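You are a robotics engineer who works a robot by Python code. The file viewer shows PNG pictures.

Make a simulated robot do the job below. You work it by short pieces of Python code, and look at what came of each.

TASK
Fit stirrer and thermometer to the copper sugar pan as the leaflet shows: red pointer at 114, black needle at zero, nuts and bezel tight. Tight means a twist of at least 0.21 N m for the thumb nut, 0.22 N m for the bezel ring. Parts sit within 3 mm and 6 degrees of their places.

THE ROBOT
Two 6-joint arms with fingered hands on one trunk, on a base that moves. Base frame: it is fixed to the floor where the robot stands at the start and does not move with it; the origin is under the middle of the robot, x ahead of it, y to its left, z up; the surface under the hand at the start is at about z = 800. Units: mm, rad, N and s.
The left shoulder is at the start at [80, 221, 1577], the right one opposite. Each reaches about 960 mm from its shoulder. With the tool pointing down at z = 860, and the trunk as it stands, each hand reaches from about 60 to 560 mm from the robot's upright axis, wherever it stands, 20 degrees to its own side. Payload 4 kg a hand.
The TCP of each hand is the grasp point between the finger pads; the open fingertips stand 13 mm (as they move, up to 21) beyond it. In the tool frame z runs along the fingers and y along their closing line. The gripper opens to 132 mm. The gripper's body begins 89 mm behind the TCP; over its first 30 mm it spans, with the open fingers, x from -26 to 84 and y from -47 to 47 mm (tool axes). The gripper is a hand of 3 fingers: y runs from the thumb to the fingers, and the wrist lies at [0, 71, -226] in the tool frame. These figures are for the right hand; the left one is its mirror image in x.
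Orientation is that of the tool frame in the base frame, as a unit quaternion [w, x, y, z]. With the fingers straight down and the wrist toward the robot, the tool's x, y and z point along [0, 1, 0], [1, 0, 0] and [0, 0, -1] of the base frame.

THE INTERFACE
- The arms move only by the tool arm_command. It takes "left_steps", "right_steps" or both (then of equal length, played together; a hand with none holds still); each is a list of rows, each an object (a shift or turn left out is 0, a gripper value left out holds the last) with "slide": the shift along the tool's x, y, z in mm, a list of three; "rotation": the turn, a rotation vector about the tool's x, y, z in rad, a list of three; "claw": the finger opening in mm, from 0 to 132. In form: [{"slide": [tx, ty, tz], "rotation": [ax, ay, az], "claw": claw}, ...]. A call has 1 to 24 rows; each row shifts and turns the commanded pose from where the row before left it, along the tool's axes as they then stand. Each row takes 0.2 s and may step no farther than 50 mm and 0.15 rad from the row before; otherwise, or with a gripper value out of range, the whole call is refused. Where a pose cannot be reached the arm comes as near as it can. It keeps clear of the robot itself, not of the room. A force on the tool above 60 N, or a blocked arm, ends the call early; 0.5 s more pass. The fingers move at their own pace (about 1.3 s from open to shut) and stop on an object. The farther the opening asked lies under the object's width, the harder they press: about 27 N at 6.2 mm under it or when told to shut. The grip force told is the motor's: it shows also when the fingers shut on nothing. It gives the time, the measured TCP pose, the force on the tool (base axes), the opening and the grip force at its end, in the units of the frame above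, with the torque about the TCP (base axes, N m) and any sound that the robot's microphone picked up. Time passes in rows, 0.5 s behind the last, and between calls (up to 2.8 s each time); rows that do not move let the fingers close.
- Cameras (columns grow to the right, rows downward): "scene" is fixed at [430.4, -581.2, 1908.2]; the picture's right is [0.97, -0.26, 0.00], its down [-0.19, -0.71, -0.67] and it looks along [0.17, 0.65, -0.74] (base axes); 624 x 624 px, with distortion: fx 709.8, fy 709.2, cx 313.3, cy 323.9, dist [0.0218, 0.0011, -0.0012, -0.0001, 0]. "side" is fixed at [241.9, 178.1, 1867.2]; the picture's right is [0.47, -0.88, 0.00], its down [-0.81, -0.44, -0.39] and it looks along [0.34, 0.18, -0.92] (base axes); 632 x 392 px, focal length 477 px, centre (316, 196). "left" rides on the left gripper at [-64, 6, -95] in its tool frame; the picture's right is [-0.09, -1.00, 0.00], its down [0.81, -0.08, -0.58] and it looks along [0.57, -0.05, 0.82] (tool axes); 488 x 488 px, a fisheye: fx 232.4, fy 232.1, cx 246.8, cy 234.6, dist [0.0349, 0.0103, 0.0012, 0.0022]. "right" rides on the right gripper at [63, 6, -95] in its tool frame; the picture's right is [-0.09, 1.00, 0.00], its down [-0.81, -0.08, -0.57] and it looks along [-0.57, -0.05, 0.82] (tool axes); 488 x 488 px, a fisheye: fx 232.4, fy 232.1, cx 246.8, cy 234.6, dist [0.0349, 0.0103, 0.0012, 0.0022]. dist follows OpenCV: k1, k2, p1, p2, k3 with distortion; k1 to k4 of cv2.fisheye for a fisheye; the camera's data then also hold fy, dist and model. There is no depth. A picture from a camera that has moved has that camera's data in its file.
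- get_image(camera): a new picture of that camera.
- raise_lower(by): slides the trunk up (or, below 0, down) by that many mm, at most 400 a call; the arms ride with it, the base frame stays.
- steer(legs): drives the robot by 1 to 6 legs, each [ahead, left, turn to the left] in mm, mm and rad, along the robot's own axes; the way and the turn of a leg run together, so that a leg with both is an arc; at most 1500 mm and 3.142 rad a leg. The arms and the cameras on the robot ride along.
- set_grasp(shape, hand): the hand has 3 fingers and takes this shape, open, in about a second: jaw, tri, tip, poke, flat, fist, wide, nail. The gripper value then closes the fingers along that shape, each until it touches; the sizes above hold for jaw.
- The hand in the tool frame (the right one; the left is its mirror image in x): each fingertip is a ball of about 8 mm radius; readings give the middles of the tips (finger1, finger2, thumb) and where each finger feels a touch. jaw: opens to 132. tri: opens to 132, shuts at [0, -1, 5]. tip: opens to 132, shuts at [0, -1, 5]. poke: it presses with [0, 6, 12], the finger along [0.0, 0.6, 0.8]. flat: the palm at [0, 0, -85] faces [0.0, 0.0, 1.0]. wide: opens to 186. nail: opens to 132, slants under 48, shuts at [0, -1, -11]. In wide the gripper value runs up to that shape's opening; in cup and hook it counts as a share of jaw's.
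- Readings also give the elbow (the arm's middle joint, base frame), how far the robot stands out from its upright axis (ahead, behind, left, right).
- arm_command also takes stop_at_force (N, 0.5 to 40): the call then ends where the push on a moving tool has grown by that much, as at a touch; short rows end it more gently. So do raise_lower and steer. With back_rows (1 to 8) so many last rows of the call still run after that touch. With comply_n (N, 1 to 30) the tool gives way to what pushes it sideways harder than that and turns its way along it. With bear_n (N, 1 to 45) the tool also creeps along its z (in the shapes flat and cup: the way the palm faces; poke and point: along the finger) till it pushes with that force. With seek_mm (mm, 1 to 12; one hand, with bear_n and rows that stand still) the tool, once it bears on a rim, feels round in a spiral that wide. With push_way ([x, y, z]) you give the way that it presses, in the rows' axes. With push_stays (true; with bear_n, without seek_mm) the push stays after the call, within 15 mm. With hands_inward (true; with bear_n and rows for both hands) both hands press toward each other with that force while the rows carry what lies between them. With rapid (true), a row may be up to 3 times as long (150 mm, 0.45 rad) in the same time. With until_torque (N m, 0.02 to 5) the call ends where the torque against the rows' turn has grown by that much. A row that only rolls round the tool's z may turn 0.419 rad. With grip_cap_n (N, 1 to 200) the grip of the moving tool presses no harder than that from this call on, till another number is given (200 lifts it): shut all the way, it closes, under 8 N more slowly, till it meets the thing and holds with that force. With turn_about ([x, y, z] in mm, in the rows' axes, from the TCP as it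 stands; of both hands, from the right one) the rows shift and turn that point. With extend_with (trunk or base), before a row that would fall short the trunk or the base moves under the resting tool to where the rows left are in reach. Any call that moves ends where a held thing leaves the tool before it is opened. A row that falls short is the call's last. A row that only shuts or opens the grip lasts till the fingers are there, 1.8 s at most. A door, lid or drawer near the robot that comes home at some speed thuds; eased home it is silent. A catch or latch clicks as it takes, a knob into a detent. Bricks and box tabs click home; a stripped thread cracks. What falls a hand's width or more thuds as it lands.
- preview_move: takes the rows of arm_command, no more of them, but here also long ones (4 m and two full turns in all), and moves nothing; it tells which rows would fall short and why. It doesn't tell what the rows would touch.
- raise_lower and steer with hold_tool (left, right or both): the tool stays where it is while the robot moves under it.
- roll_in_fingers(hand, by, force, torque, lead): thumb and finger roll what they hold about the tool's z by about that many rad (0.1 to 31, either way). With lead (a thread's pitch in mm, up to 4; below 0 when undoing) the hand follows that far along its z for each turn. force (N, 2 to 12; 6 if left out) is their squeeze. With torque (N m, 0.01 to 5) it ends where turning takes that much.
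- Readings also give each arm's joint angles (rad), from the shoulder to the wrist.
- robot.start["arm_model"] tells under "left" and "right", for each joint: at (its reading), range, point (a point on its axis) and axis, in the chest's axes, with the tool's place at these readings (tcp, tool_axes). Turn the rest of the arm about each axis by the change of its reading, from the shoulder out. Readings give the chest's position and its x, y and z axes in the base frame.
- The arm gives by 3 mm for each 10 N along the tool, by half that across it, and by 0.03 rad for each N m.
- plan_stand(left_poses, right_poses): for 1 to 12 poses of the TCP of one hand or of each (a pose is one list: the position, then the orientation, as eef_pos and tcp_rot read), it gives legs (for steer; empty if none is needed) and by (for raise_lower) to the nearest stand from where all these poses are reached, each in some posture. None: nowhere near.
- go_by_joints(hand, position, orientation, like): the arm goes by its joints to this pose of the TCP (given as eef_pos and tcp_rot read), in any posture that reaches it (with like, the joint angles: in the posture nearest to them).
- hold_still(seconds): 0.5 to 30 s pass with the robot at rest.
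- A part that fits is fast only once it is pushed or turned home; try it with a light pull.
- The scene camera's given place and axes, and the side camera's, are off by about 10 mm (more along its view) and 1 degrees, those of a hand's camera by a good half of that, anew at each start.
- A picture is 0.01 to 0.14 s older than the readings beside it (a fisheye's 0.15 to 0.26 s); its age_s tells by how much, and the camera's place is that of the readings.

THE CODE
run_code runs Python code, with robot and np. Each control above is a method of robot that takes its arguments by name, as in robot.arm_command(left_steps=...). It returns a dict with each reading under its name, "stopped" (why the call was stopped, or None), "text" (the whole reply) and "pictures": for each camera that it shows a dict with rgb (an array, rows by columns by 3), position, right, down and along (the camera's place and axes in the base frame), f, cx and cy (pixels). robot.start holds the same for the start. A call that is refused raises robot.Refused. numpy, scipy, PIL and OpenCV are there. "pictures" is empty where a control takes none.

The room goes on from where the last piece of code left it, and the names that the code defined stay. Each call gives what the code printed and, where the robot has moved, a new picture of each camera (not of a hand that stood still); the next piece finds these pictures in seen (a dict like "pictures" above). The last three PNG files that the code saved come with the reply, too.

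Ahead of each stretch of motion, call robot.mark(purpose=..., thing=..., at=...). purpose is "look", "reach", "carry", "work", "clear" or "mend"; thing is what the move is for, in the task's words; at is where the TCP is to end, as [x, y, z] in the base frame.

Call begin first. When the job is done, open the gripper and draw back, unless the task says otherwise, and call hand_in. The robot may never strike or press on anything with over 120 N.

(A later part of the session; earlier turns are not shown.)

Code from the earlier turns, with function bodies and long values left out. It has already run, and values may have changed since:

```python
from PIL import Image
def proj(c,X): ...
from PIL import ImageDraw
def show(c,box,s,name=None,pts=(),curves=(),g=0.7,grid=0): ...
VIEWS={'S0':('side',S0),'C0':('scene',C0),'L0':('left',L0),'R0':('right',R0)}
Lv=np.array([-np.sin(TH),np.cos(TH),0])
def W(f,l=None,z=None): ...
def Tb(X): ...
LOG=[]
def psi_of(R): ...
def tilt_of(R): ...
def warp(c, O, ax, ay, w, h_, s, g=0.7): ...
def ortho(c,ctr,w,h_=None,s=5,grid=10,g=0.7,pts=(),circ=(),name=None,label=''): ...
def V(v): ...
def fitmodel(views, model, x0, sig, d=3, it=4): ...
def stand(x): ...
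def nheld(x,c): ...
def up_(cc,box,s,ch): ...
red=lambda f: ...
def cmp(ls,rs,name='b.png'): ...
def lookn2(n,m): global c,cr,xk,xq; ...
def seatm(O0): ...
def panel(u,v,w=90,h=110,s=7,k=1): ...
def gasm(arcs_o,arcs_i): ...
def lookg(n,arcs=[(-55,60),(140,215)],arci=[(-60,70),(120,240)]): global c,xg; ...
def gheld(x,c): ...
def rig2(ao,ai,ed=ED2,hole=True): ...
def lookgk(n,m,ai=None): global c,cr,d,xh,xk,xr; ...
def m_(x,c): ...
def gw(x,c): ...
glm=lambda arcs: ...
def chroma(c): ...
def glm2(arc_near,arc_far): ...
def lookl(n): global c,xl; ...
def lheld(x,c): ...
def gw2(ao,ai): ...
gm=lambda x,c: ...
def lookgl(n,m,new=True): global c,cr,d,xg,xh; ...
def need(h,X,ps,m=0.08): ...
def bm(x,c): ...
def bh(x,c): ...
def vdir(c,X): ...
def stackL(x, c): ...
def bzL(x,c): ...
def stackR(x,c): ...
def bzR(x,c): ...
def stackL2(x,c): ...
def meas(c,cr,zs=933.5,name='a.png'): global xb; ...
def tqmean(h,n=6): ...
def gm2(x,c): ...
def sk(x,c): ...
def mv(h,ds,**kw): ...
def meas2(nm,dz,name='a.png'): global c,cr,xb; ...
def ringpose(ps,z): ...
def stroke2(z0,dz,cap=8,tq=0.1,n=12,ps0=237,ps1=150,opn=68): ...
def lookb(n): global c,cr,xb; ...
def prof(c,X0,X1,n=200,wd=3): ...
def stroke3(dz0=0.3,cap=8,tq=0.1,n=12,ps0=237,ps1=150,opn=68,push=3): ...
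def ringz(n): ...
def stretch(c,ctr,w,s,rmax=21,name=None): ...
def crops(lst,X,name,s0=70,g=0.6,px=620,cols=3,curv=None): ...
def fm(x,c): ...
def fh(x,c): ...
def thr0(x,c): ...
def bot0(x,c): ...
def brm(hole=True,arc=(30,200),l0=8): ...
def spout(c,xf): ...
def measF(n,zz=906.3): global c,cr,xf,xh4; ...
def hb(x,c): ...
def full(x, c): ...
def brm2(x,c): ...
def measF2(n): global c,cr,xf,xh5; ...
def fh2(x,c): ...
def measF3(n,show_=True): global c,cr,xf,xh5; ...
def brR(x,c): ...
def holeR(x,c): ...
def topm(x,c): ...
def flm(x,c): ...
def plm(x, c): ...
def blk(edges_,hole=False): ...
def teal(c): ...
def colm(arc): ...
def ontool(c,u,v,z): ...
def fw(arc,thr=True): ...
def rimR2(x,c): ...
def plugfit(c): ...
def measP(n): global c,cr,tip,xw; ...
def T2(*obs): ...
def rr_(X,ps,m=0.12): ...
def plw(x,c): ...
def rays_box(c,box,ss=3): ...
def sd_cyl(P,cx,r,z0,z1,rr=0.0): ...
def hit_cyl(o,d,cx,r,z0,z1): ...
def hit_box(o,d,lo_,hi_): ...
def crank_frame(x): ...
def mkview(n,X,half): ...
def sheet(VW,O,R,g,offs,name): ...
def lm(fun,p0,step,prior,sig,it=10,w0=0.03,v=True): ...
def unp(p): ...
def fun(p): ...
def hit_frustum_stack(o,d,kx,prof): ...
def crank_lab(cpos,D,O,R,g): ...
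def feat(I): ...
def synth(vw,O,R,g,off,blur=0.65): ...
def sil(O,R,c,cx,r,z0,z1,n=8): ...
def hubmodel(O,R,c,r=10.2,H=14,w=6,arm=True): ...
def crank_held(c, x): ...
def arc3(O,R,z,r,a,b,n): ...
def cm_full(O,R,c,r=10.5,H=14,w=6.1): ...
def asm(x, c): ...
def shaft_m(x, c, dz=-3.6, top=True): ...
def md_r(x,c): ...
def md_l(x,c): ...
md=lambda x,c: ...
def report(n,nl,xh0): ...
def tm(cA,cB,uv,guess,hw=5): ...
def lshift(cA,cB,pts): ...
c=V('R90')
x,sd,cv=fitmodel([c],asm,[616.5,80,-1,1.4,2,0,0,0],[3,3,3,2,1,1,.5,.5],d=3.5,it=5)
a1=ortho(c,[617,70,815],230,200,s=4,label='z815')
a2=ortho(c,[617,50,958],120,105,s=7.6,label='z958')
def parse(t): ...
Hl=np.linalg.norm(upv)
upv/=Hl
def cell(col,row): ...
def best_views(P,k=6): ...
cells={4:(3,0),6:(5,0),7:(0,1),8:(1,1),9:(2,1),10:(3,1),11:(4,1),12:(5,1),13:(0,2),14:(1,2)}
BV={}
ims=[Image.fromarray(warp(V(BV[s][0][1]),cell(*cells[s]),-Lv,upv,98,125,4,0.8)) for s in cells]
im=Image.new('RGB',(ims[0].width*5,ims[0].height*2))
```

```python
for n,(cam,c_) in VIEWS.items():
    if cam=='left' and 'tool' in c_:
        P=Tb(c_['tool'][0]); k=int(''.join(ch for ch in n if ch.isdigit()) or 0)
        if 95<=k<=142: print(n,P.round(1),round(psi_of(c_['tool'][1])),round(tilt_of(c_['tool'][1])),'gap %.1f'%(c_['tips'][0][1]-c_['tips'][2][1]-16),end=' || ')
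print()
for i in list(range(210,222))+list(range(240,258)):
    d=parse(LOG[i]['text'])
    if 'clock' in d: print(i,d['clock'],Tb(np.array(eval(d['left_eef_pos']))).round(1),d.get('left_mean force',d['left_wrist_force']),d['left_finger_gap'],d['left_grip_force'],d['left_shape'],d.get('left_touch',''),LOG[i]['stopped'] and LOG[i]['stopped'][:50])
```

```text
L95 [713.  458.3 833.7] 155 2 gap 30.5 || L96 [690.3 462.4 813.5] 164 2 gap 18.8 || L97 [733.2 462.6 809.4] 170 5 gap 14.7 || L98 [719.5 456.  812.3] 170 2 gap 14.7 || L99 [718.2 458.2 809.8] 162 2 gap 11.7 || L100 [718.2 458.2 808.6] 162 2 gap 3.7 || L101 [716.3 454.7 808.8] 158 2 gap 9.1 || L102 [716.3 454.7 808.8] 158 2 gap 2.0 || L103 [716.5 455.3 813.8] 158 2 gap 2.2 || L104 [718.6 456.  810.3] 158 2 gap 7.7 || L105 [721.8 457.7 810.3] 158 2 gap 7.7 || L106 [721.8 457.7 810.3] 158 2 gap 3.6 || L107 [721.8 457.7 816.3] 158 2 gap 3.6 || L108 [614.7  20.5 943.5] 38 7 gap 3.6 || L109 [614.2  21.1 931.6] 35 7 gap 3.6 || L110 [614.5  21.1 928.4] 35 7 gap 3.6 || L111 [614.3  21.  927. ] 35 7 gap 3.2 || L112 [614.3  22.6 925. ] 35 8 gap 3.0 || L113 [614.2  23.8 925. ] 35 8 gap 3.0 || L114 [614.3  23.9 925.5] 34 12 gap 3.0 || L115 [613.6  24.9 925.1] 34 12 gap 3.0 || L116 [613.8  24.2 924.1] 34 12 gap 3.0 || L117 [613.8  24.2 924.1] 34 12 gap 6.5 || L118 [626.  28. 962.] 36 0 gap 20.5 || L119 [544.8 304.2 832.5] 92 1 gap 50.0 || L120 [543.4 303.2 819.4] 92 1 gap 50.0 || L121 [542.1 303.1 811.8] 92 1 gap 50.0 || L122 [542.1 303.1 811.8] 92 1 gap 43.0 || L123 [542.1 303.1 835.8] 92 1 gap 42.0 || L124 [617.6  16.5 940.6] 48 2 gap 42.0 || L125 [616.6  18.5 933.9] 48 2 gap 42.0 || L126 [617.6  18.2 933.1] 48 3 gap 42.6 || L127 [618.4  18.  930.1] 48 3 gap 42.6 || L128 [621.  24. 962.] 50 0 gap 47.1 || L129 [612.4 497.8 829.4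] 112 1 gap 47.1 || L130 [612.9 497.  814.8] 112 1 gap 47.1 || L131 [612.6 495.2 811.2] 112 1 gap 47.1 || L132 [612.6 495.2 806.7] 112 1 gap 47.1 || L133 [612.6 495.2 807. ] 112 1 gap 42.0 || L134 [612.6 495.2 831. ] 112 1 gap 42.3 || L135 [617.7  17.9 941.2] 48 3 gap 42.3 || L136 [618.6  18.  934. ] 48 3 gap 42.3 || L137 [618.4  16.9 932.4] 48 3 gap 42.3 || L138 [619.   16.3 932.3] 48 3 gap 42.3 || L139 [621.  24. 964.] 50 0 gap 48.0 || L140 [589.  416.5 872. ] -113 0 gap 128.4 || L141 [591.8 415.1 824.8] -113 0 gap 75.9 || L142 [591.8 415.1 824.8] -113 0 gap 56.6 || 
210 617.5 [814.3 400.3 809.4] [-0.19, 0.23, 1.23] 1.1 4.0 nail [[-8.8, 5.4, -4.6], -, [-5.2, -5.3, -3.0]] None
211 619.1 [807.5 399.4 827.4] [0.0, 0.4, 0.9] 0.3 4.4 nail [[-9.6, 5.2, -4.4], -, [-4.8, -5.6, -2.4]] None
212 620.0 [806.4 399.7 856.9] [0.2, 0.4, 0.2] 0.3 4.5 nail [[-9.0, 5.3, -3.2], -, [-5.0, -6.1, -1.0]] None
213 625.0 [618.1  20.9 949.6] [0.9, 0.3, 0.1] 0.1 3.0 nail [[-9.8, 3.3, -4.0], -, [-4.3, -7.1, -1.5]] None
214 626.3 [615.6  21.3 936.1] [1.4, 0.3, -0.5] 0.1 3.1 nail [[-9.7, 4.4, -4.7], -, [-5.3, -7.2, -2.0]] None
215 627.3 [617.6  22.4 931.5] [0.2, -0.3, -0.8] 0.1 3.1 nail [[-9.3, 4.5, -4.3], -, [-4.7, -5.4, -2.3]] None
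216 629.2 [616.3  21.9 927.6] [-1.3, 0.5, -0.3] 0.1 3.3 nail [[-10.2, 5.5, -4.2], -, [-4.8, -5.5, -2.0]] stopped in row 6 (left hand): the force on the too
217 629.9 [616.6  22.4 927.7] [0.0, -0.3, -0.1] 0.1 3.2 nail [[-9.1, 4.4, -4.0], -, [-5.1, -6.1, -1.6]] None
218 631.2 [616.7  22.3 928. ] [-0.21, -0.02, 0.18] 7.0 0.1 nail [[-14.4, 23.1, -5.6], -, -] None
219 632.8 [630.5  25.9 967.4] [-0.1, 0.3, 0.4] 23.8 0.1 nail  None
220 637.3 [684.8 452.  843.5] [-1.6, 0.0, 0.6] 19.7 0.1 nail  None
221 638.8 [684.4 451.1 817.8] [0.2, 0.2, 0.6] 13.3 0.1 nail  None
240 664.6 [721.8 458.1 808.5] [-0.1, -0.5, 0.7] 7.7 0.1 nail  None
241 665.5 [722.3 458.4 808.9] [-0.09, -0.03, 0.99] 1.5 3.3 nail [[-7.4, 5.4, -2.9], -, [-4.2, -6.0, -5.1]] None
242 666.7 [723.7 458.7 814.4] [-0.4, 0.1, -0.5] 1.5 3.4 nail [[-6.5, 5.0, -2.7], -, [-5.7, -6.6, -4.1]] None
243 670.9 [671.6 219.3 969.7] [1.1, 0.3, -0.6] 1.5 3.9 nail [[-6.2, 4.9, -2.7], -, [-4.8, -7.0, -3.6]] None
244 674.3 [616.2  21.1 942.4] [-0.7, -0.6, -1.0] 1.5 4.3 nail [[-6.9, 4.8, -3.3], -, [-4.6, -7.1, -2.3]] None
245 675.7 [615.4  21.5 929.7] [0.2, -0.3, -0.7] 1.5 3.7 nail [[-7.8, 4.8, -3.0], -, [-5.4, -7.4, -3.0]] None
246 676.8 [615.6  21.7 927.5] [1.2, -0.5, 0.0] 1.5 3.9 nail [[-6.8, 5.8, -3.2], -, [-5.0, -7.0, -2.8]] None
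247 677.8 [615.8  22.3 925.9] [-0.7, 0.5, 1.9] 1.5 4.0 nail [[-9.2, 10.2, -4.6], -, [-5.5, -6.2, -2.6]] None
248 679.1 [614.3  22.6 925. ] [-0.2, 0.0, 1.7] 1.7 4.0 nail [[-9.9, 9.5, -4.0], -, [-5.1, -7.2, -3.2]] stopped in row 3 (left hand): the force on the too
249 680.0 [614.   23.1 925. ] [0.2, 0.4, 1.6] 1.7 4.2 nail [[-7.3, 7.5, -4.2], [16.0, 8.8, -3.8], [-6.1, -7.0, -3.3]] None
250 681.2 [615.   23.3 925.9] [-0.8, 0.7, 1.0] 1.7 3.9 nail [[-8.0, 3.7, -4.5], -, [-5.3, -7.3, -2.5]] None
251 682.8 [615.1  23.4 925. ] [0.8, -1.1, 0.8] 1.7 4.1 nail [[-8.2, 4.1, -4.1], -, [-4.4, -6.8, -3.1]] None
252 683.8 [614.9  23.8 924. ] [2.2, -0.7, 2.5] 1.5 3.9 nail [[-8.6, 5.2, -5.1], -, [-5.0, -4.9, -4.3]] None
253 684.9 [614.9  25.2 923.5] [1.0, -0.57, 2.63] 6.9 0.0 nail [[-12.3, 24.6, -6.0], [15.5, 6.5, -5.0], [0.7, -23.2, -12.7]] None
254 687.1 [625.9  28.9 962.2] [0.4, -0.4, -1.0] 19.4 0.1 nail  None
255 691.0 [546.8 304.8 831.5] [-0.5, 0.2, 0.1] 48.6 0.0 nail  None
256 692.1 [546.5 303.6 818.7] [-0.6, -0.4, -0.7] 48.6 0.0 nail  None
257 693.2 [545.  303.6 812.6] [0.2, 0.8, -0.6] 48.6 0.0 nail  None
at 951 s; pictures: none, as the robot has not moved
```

```python
for n,(cam,c_) in VIEWS.items():
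    if cam=='left' and 'tool' in c_:
        P=Tb(c_['tool'][0]); k=int(''.join(ch for ch in n if ch.isdigit()) or 0)
        if 60<=k<=95 and abs(P[1]-20)<30: print(n,P.round(1),round(psi_of(c_['tool'][1])),round(tilt_of(c_['tool'][1])),'gap %.1f'%(c_['tips'][0][1]-c_['tips'][2][1]-16),end=' || ')
crops(['L111','L113','L116','L117','L118','L128'],[617.3,15.5,919],'a.png',s0=30,px=640,g=0.55)
```

```text
L63 [617.6  15.2 951.8] 90 16 gap 31.3 || L64 [615.9  17.2 935.8] 90 15 gap 31.3 || L65 [617.9  17.5 935.4] 90 16 gap 31.3 || L66 [617.9  17.5 935.4] 90 16 gap 35.3 || L67 [632.  30. 985.] 85 6 gap 46.6 || L71 [618.9  16.4 948.4] 72 2 gap 34.7 || L72 [617.6  15.7 938.1] 73 2 gap 34.7 || L73 [617.2  16.  937.7] 72 6 gap 34.7 || L74 [618.4  16.  935.9] 72 6 gap 34.7 || L75 [619.4  15.1 935.4] 72 6 gap 34.7 || L76 [619.4  15.1 935.4] 72 6 gap 43.4 || L77 [645.  20. 975.] 78 0 gap 31.8 || L82 [617.6  20.4 947.1] 12 5 gap 2.6 || L83 [615.3  21.8 933.6] 17 11 gap 2.6 || L84 [615.9  22.7 929. ] 17 11 gap 2.8 || L85 [616.3  21.9 927.6] 17 11 gap 2.8 || L86 [616.7  22.1 927.6] 14 11 gap 10.3 || L87 [630.  25. 968.] 38 0 gap 24.8 || L88 [630.  25. 968.] 38 0 gap 24.8 ||
at 951 s; pictures: a.png
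```

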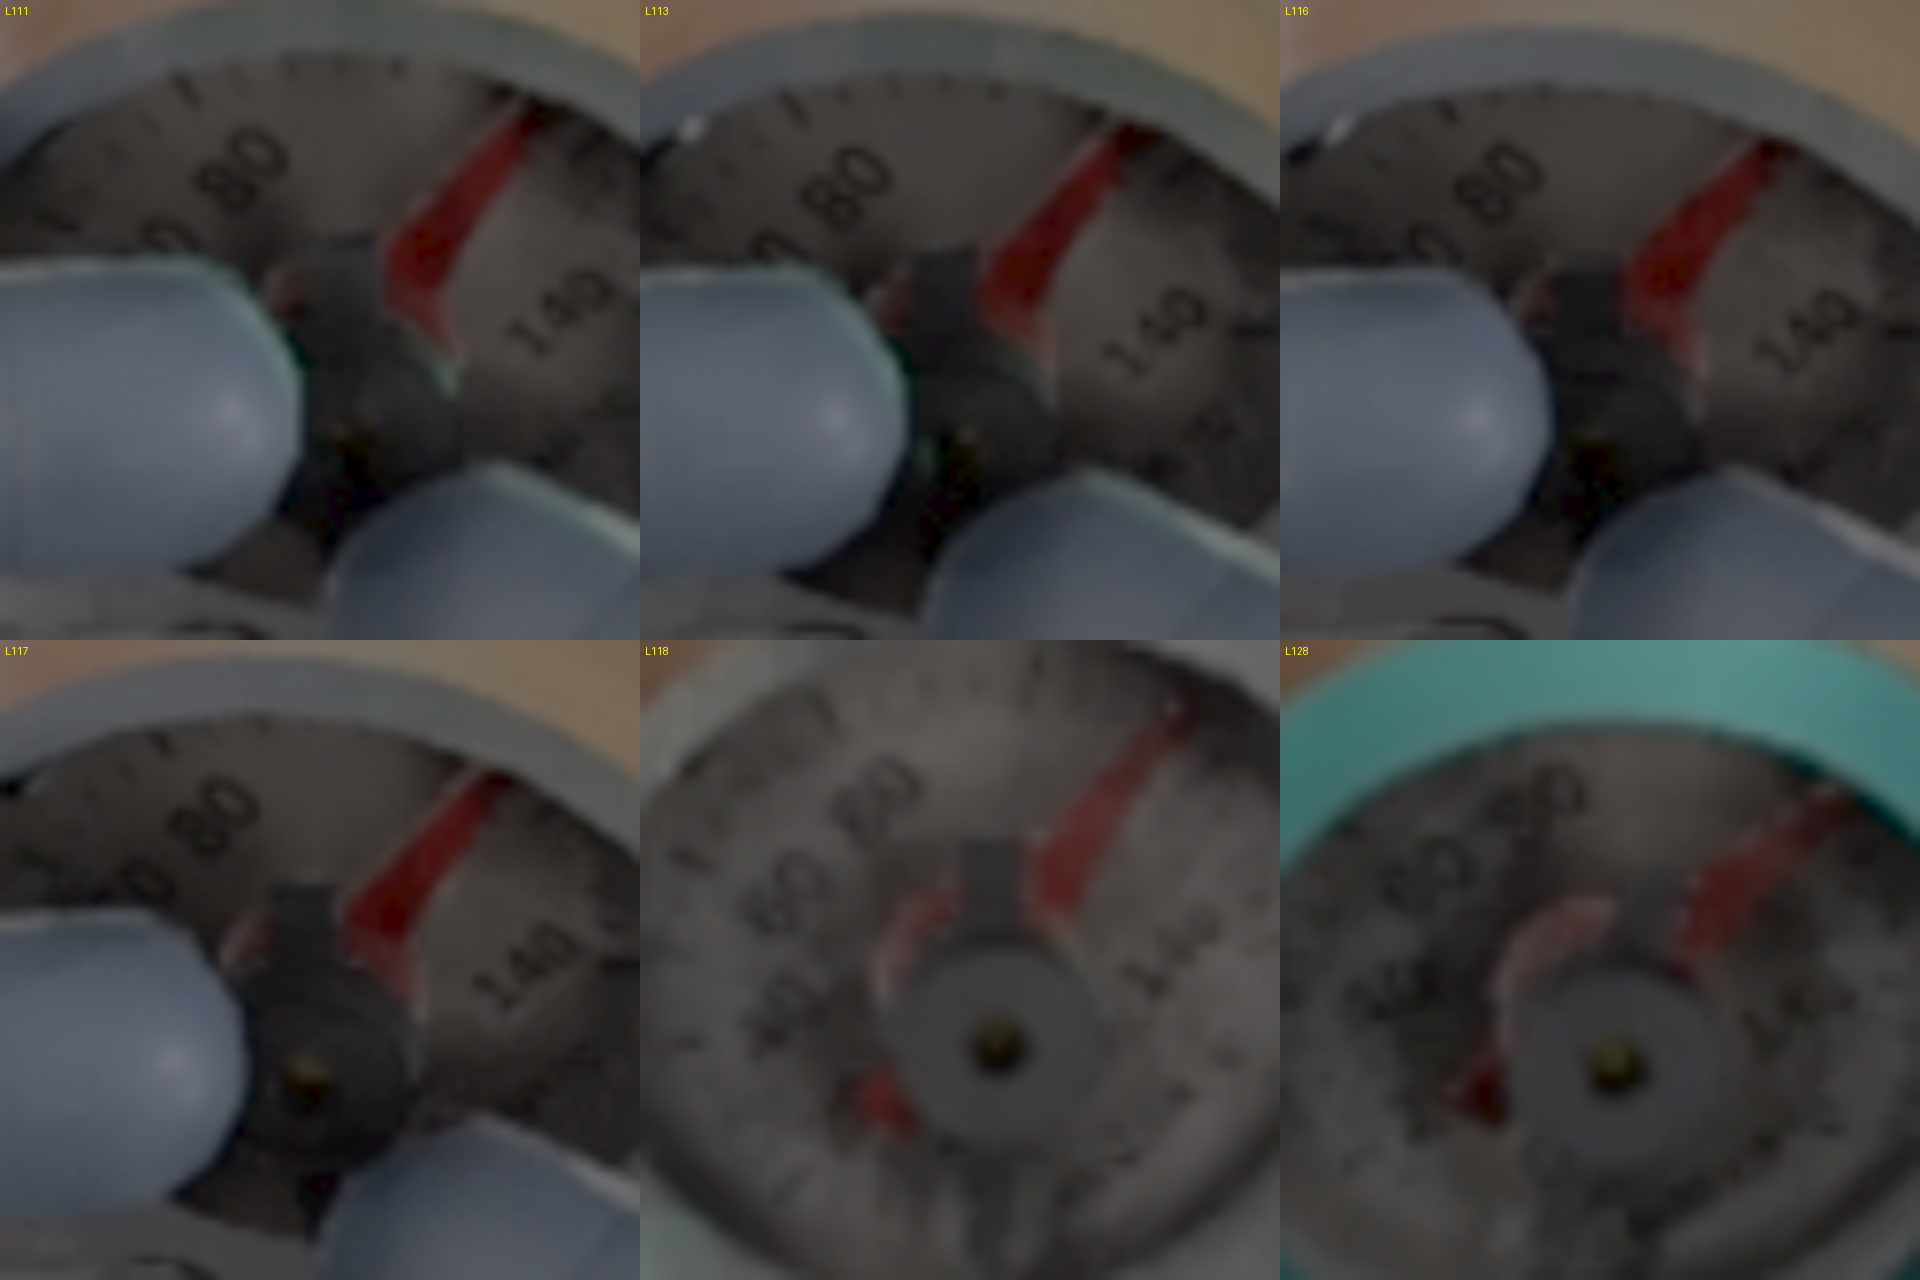

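```python
crops(['L67','L77','L88','L118','L128','L139'],[617.3,15.5,919],'a.png',s0=24,px=640,g=0.5)
for n,(cam,c_) in VIEWS.items():
    if cam=='left' and 'tool' in c_:
        P=Tb(c_['tool'][0]); k=int(''.join(ch for ch in n if ch.isdigit()) or 0)
        if 76<=k<=97: print(n,P.round(1),round(psi_of(c_['tool'][1])),round(tilt_of(c_['tool'][1])),'gap %.1f'%(c_['tips'][0][1]-c_['tips'][2][1]-16),end=' || ')
ks=list(VIEWS.keys()); print(ks[ks.index('L63'):ks.index('L140')])
```

```text
L76 [619.4  15.1 935.4] 72 6 gap 43.4 || L77 [645.  20. 975.] 78 0 gap 31.8 || L78 [811.7 400.8 831. ] -73 2 gap 21.2 || L79 [814.  396.9 811.5] -73 2 gap 21.2 || L80 [814.  396.9 809.4] -73 2 gap 4.1 || L81 [808.  396.9 829.4] -73 2 gap 4.1 || L82 [617.6  20.4 947.1] 12 5 gap 2.6 || L83 [615.3  21.8 933.6] 17 11 gap 2.6 || L84 [615.9  22.7 929. ] 17 11 gap 2.8 || L85 [616.3  21.9 927.6] 17 11 gap 2.8 || L86 [616.7  22.1 927.6] 14 11 gap 10.3 || L87 [630.  25. 968.] 38 0 gap 24.8 || L88 [630.  25. 968.] 38 0 gap 24.8 || L89 [684.  450.7 843.2] 165 12 gap 21.0 || L90 [684.  450.7 843.2] 165 12 gap 21.0 || L91 [683.2 449.8 819.9] 159 22 gap 15.0 || L92 [683.8 446.5 816.9] 159 22 gap 15.0 || L93 [683.3 445.8 816.2] 159 22 gap 0.1 || L94 [717.  458.3 813.7] 155 10 gap -4.5 || L95 [713.  458.3 833.7] 155 2 gap 30.5 || L96 [690.3 462.4 813.5] 164 2 gap 18.8 || L97 [733.2 462.6 809.4] 170 5 gap 14.7 || ['L63', 'R32', 'L64', 'R33', 'L65', 'R34', 'L66', 'R35', 'L67', 'L68', 'L69', 'L70', 'L71', 'R36', 'L72', 'R37', 'L73', 'R38', 'L74', 'R39', 'L75', 'R40', 'L76', 'R41', 'L77', 'L78', 'L79', 'L80', 'L81', 'L82', 'R42', 'L83', 'R43', 'L84', 'R44', 'L85', 'R45', 'L86', 'R46', 'L87', 'R47', 'L88', 'L89', 'L90', 'L91', 'L92', 'L93', 'L94', 'L95', 'L96', 'L97', 'L98', 'L99', 'L100', 'L101', 'L102', 'L103',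 'L104', 'L105', 'L106', 'L107', 'L108', 'R48', 'L109', 'R49', 'L110', 'R50', 'L111', 'R51', 'L112', 'R52', 'L113', 'R53', 'L114', 'R54', 'L115', 'R55', 'L116', 'R56', 'L117', 'R57', 'L118', 'R58', 'L119', 'L120', 'L121', 'L122', 'L123', 'L124', 'R59', 'L125', 'R60', 'L126', 'R61', 'L127', 'R62', 'L128', 'R63', 'L129', 'L130', 'L131', 'L132', 'L133', 'L134', 'L135', 'R64', 'L136', 'R65', 'L137', 'R66', 'L138', 'R67', 'L139', 'R68', 'S_a', 'D_a', 'R_a']
at 951 s; pictures: a.png
```

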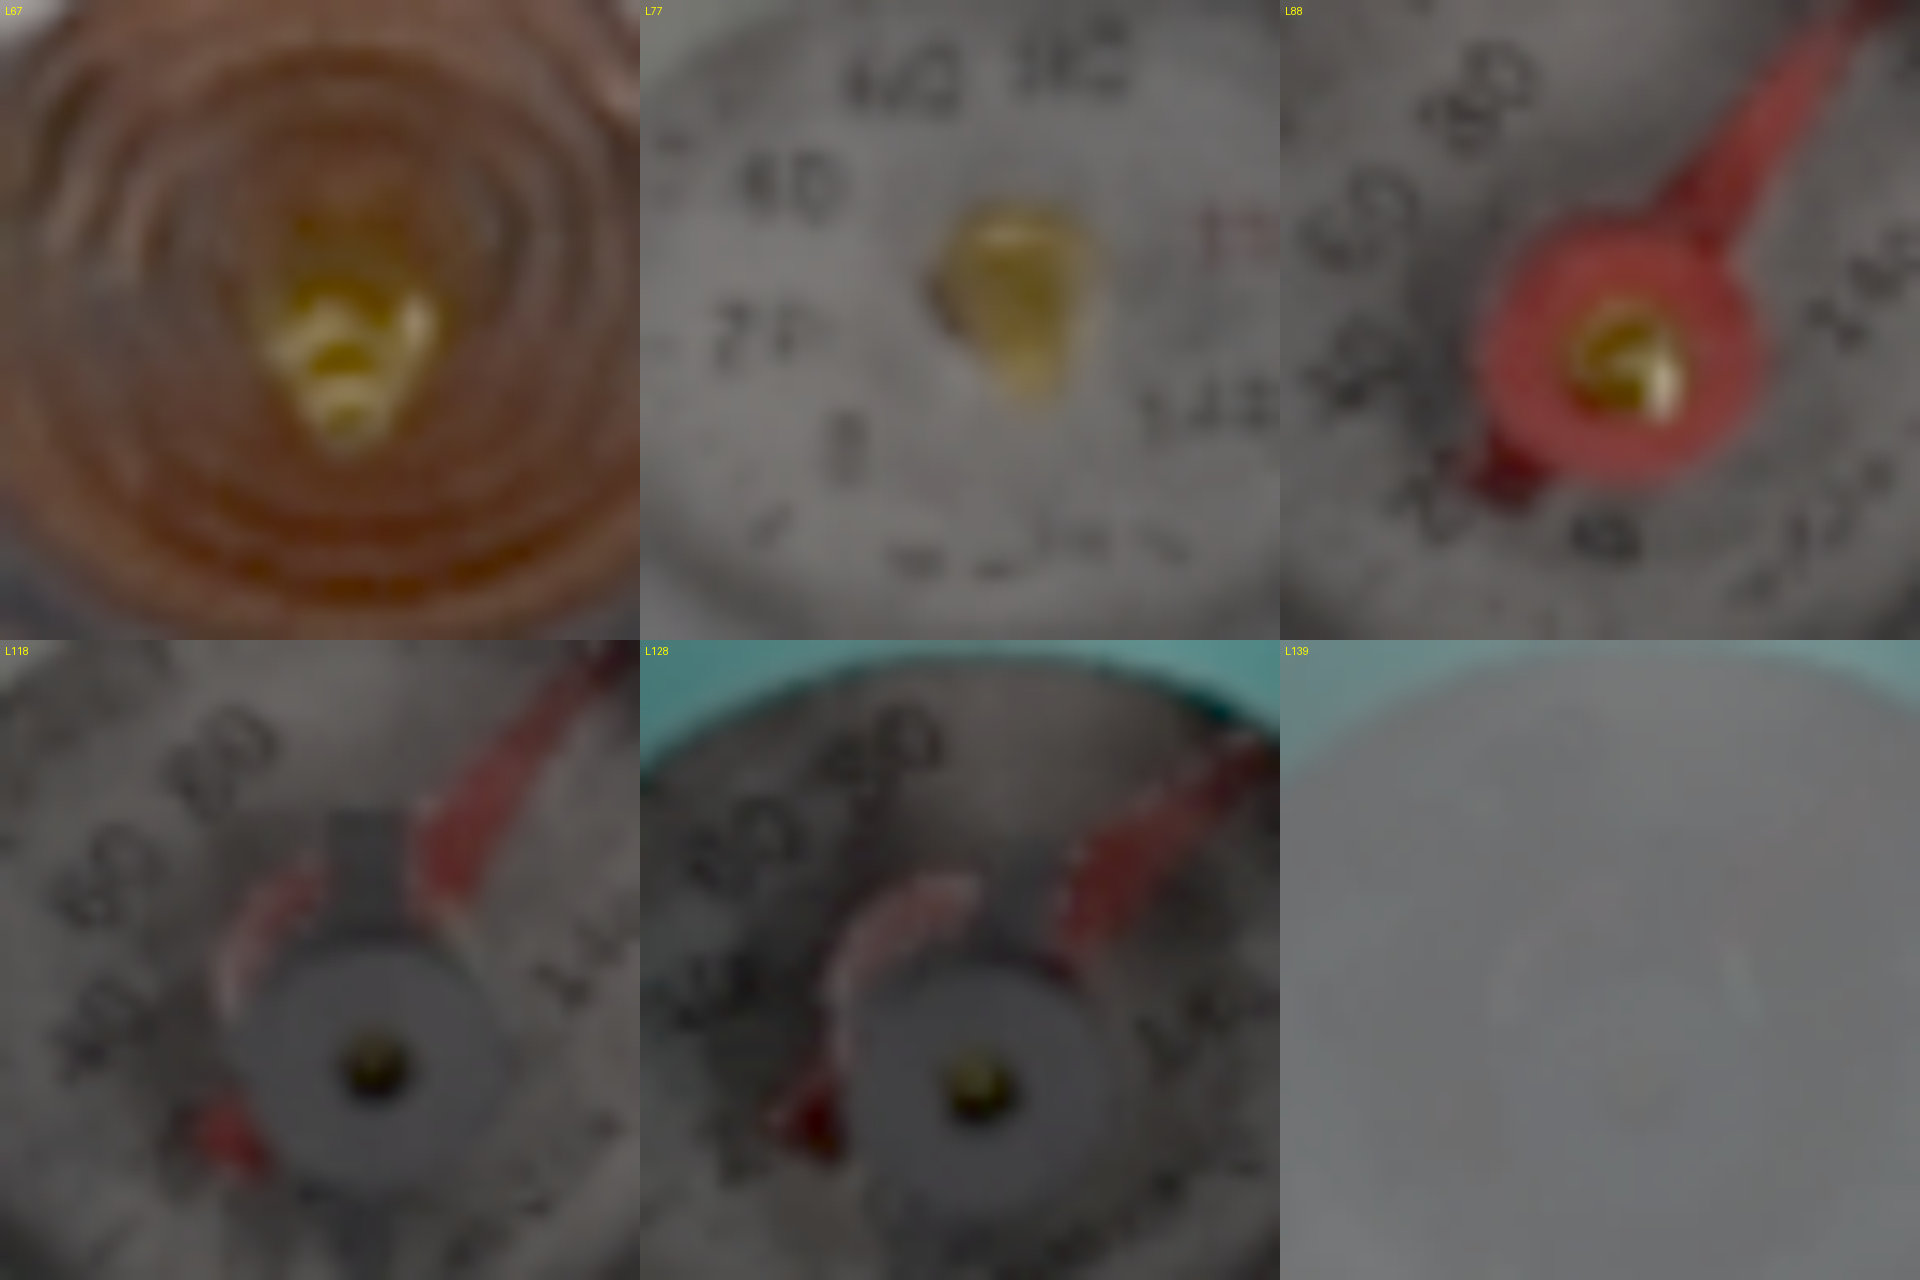

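```python
def cropc(n,uv,half,px=640,g=0.55,curves=()):
    c_=V(n); u,v=uv; im=show(c_,(u-half,v-half,u+half,v+half),px/2/half,g=g,curves=curves,grid=10).resize((px,px)); ImageDraw.Draw(im).text((px-50,px-14),n,fill='cyan'); return im
def tile(ims,name,cols=3):
    px=ims[0].width; im=Image.new('RGB',(px*cols,ims[0].height*int(np.ceil(len(ims)/cols))))
    for i,a_ in enumerate(ims): im.paste(a_,((i%cols)*px,(i//cols)*ims[0].height))
    im.save(name)
tile([cropc(n,(245,215),75,px=480) for n in ('L89','L91','L92','L94','L95','L96','L97','L98','L99','L101','L104','L105','L107','L108','L109','L110')],'a.png',4)
for n,(cam,c_) in VIEWS.items():
    if cam=='left' and 'tool' in c_:
        P=Tb(c_['tool'][0]); k=int(''.join(ch for ch in n if ch.isdigit()) or 0)
        if 48<=k<=63: print(n,P.round(1),round(psi_of(c_['tool'][1])),round(tilt_of(c_['tool'][1])),'gap %.1f'%(c_['tips'][0][1]-c_['tips'][2][1]-16),end=' || ')
```

```text
L48 [623.8 -55.9 956.7] -140 0 gap 18.5 || L49 [619.3 -46.2 924.8] -140 0 gap 20.5 || L50 [619.8 -47.1 922.5] 146 0 gap 18.9 || L51 [636.7 290.8 880.2] -130 0 gap 52.9 || L52 [636.7 290.8 880.2] -130 0 gap 52.9 || L53 [634.9 292.  846. ] -105 0 gap 44.9 || L54 [632.8 292.3 824.5] -105 0 gap 30.0 || L55 [633.2 292.8 833. ] -105 0 gap 14.8 || L56 [633.1 295.4 828. ] -98 0 gap 44.5 || L57 [631.7 297.6 810.9] -96 0 gap 29.4 || L58 [631.5 295.9 827. ] 110 5 gap 48.8 || L59 [636.3 281.8 810.3] 110 0 gap 48.8 || L60 [638.7 275.3 803.8] 110 5 gap 31.7 || L61 [646.7 278.3 848.8] 110 5 gap 30.3 || L62 [646.7 278.3 848.8] 110 5 gap 30.3 || L63 [617.6  15.2 951.8] 90 16 gap 31.3 ||
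at 951 s; pictures: a.png
```

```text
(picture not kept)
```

```python
tile([cropc(n,(250,215),60,px=480) for n in ('L51','L53','L54','L56','L57','L58','L59','L60','L61','L63','L65','L66')],'a.png',4)
crops(['R35','R41','R42','R47','R48','R58'],[617.3,15.5,921],'b.png',s0=30,px=640,g=0.55)
for n in ['R35','R41','R42','R47','R48','R58']:
    d=Tb(W([617.3,15.5,921])-V(n)['position']); print(n,d.round(0),np.degrees(np.arctan2(np.hypot(*d[:2]),-d[2])).round(1))
```

```text
R35 [ -31.  231. -160.] 55.6
R41 [ -31.  231. -160.] 55.6
R42 [ -31.  231. -187.] 51.3
R47 [ -31.  231. -187.] 51.3
R48 [ -31.  231. -187.] 51.3
R58 [ -31.  231. -187.] 51.3
at 951 s; pictures: a.png, b.png
```

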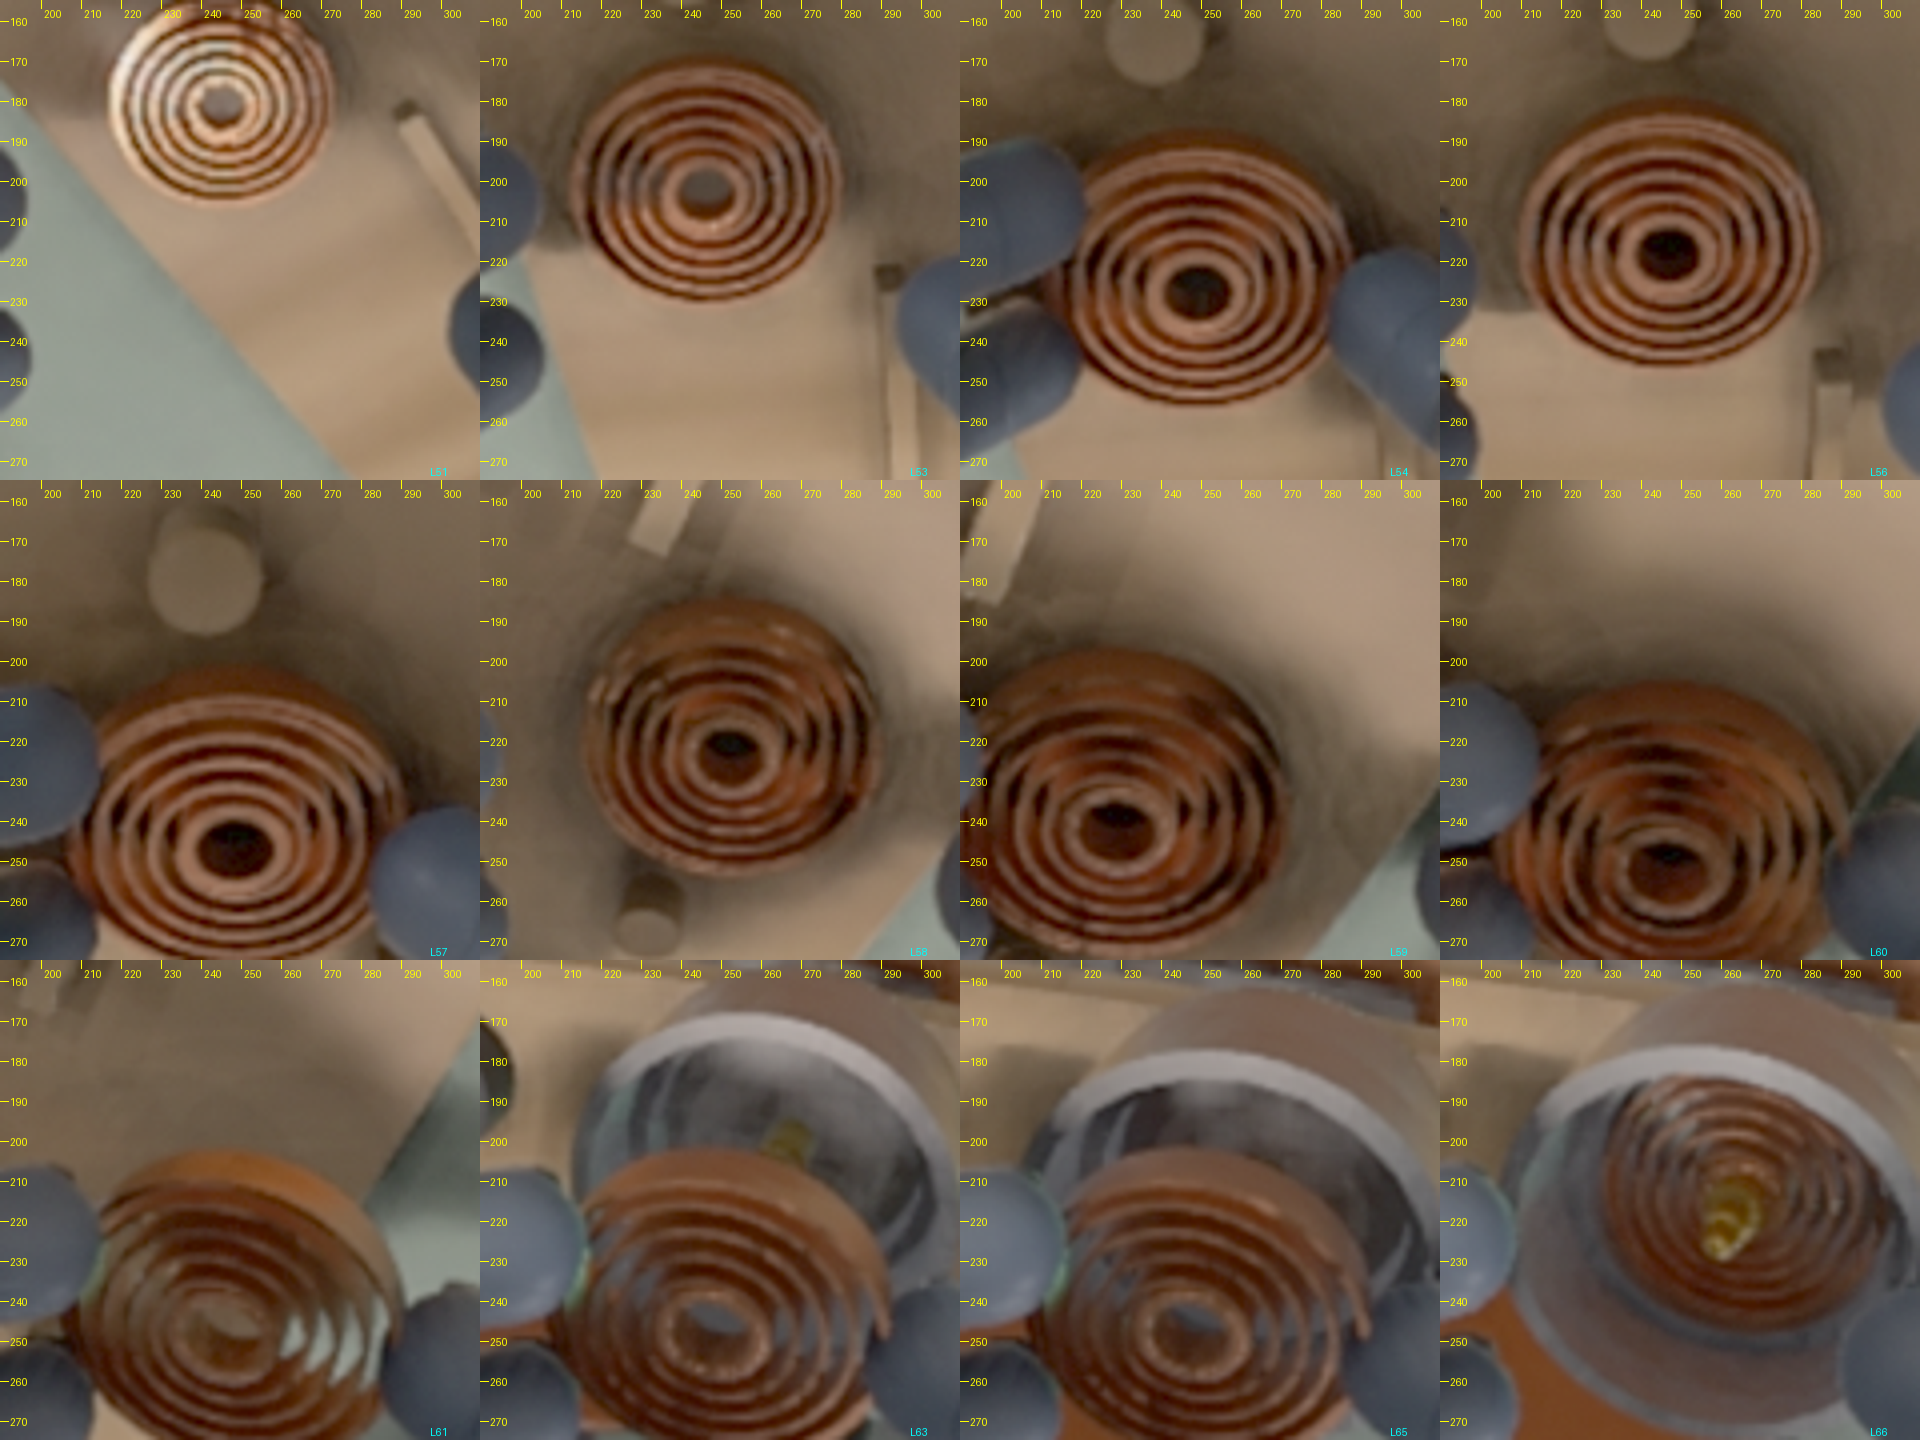

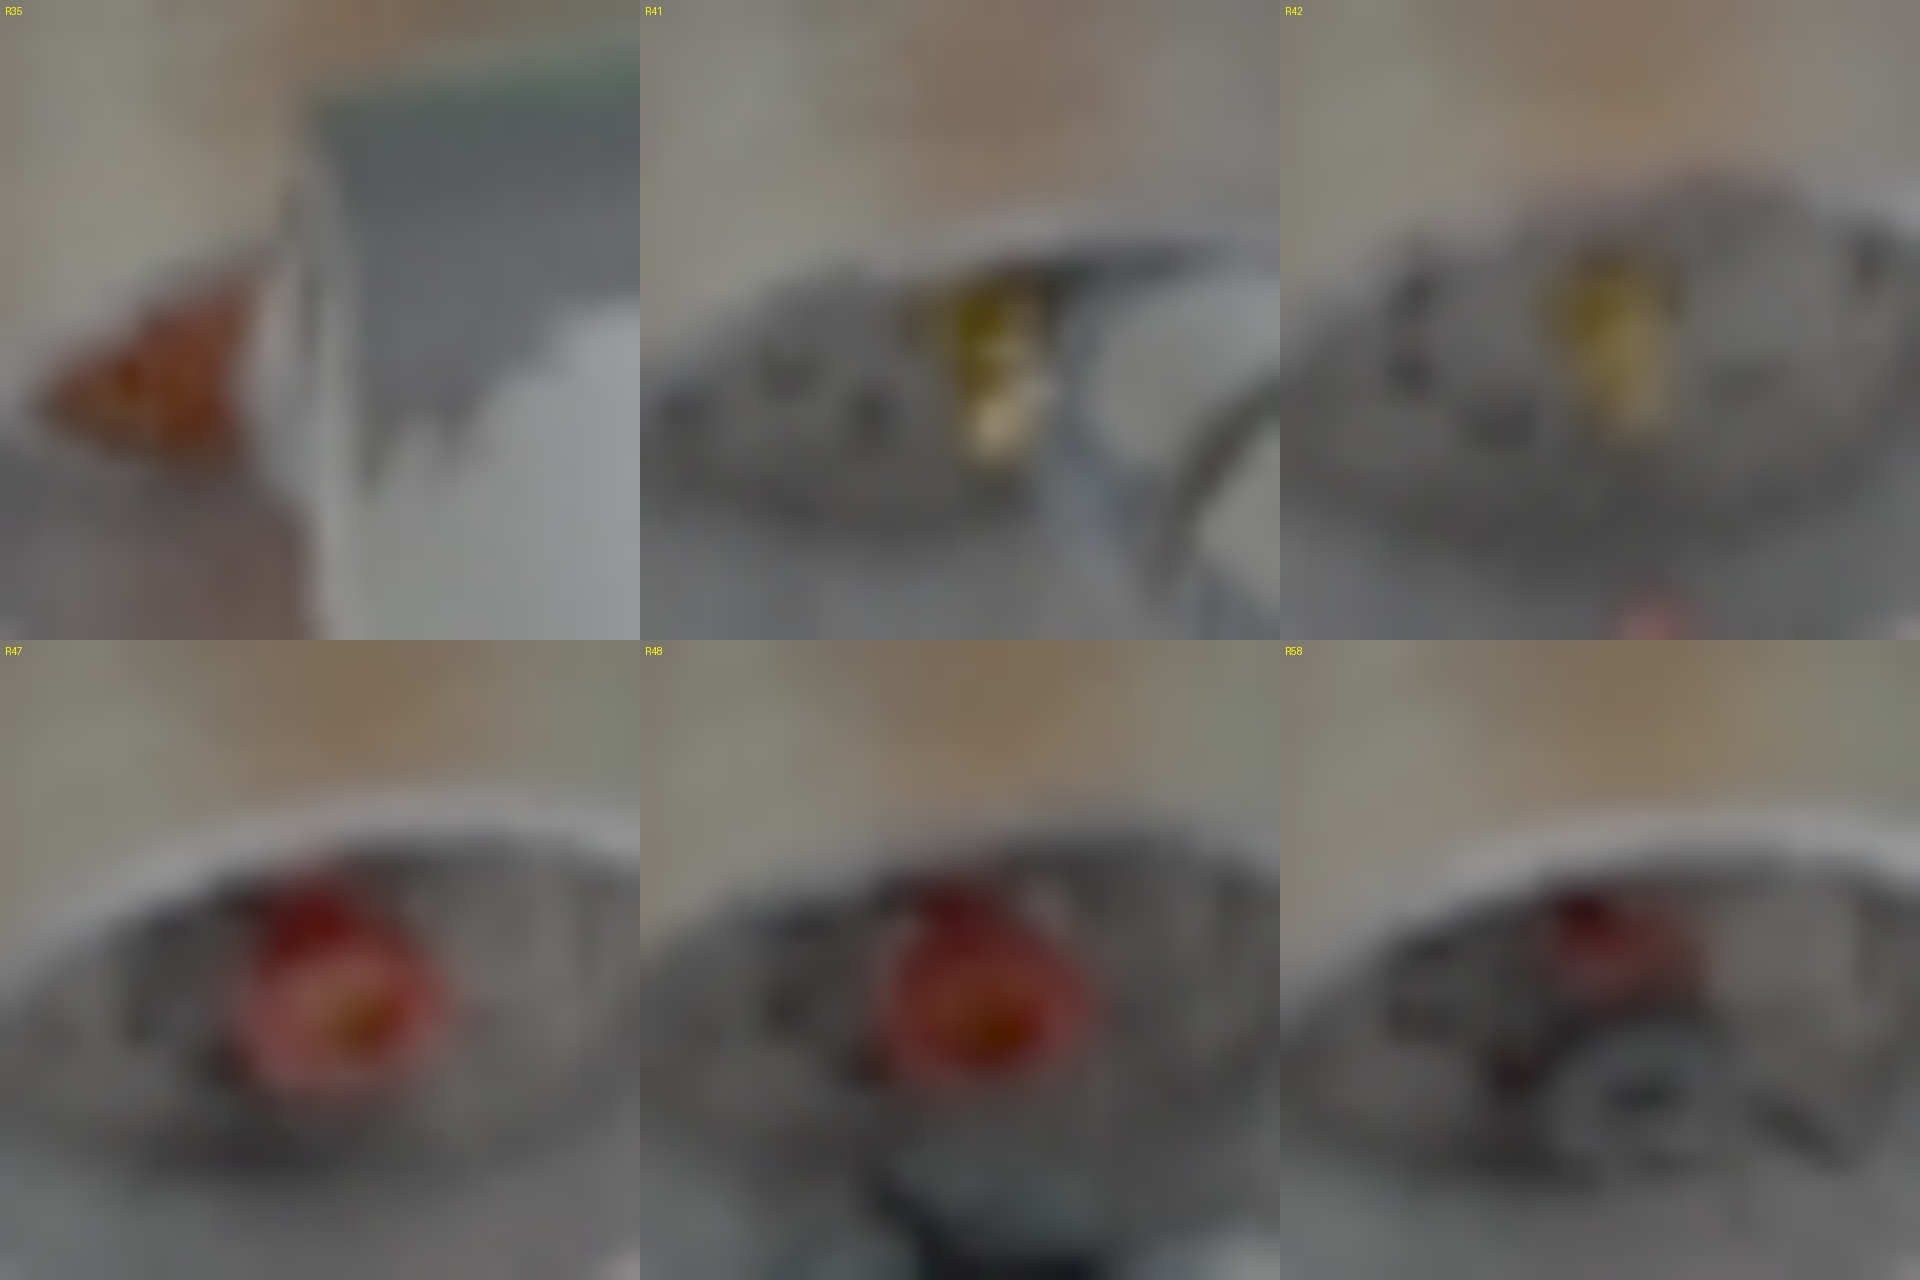

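```python
for n in ['R%d'%k for k in range(18,30)]:
    c_=V(n); print(n,Tb(c_['tool'][0]).round(1),round(psi_of(c_['tool'][1])),round(tilt_of(c_['tool'][1])),'gap %.1f'%(c_['tips'][0][1]-c_['tips'][2][1]-16),end=' || ')
tile([cropc(n,(255,222),65,px=480) for n in ['R%d'%k for k in range(18,30)]],'a.png',4)
```

```text
R18 [ 935.4 -300.5  964.4] 148 0 gap 81.7 || R19 [ 935.4 -300.5  942. ] 148 0 gap 81.7 || R20 [ 947.  -303.9  914.7] 148 0 gap 49.4 || R21 [ 947.  -303.9 1022.7] 148 0 gap 49.4 || R22 [ 618.6   14.7 1031.5] 162 1 gap 49.4 || R23 [619.1  14.8 949.2] 166 1 gap 49.4 || R24 [618.9  16.7 929. ] 168 1 gap 48.8 || R25 [618.9  16.7 928.7] 168 1 gap 49.1 || R26 [618.9  16.7 933.7] 168 1 gap 49.6 || R27 [618.9  16.7 927.6] 168 1 gap 47.3 || R28 [620.3  16.9 975.3] 168 1 gap 91.7 || R29 [ 650. -150.  985.] 178 0 gap 111.4 ||
at 951 s; pictures: a.png
```

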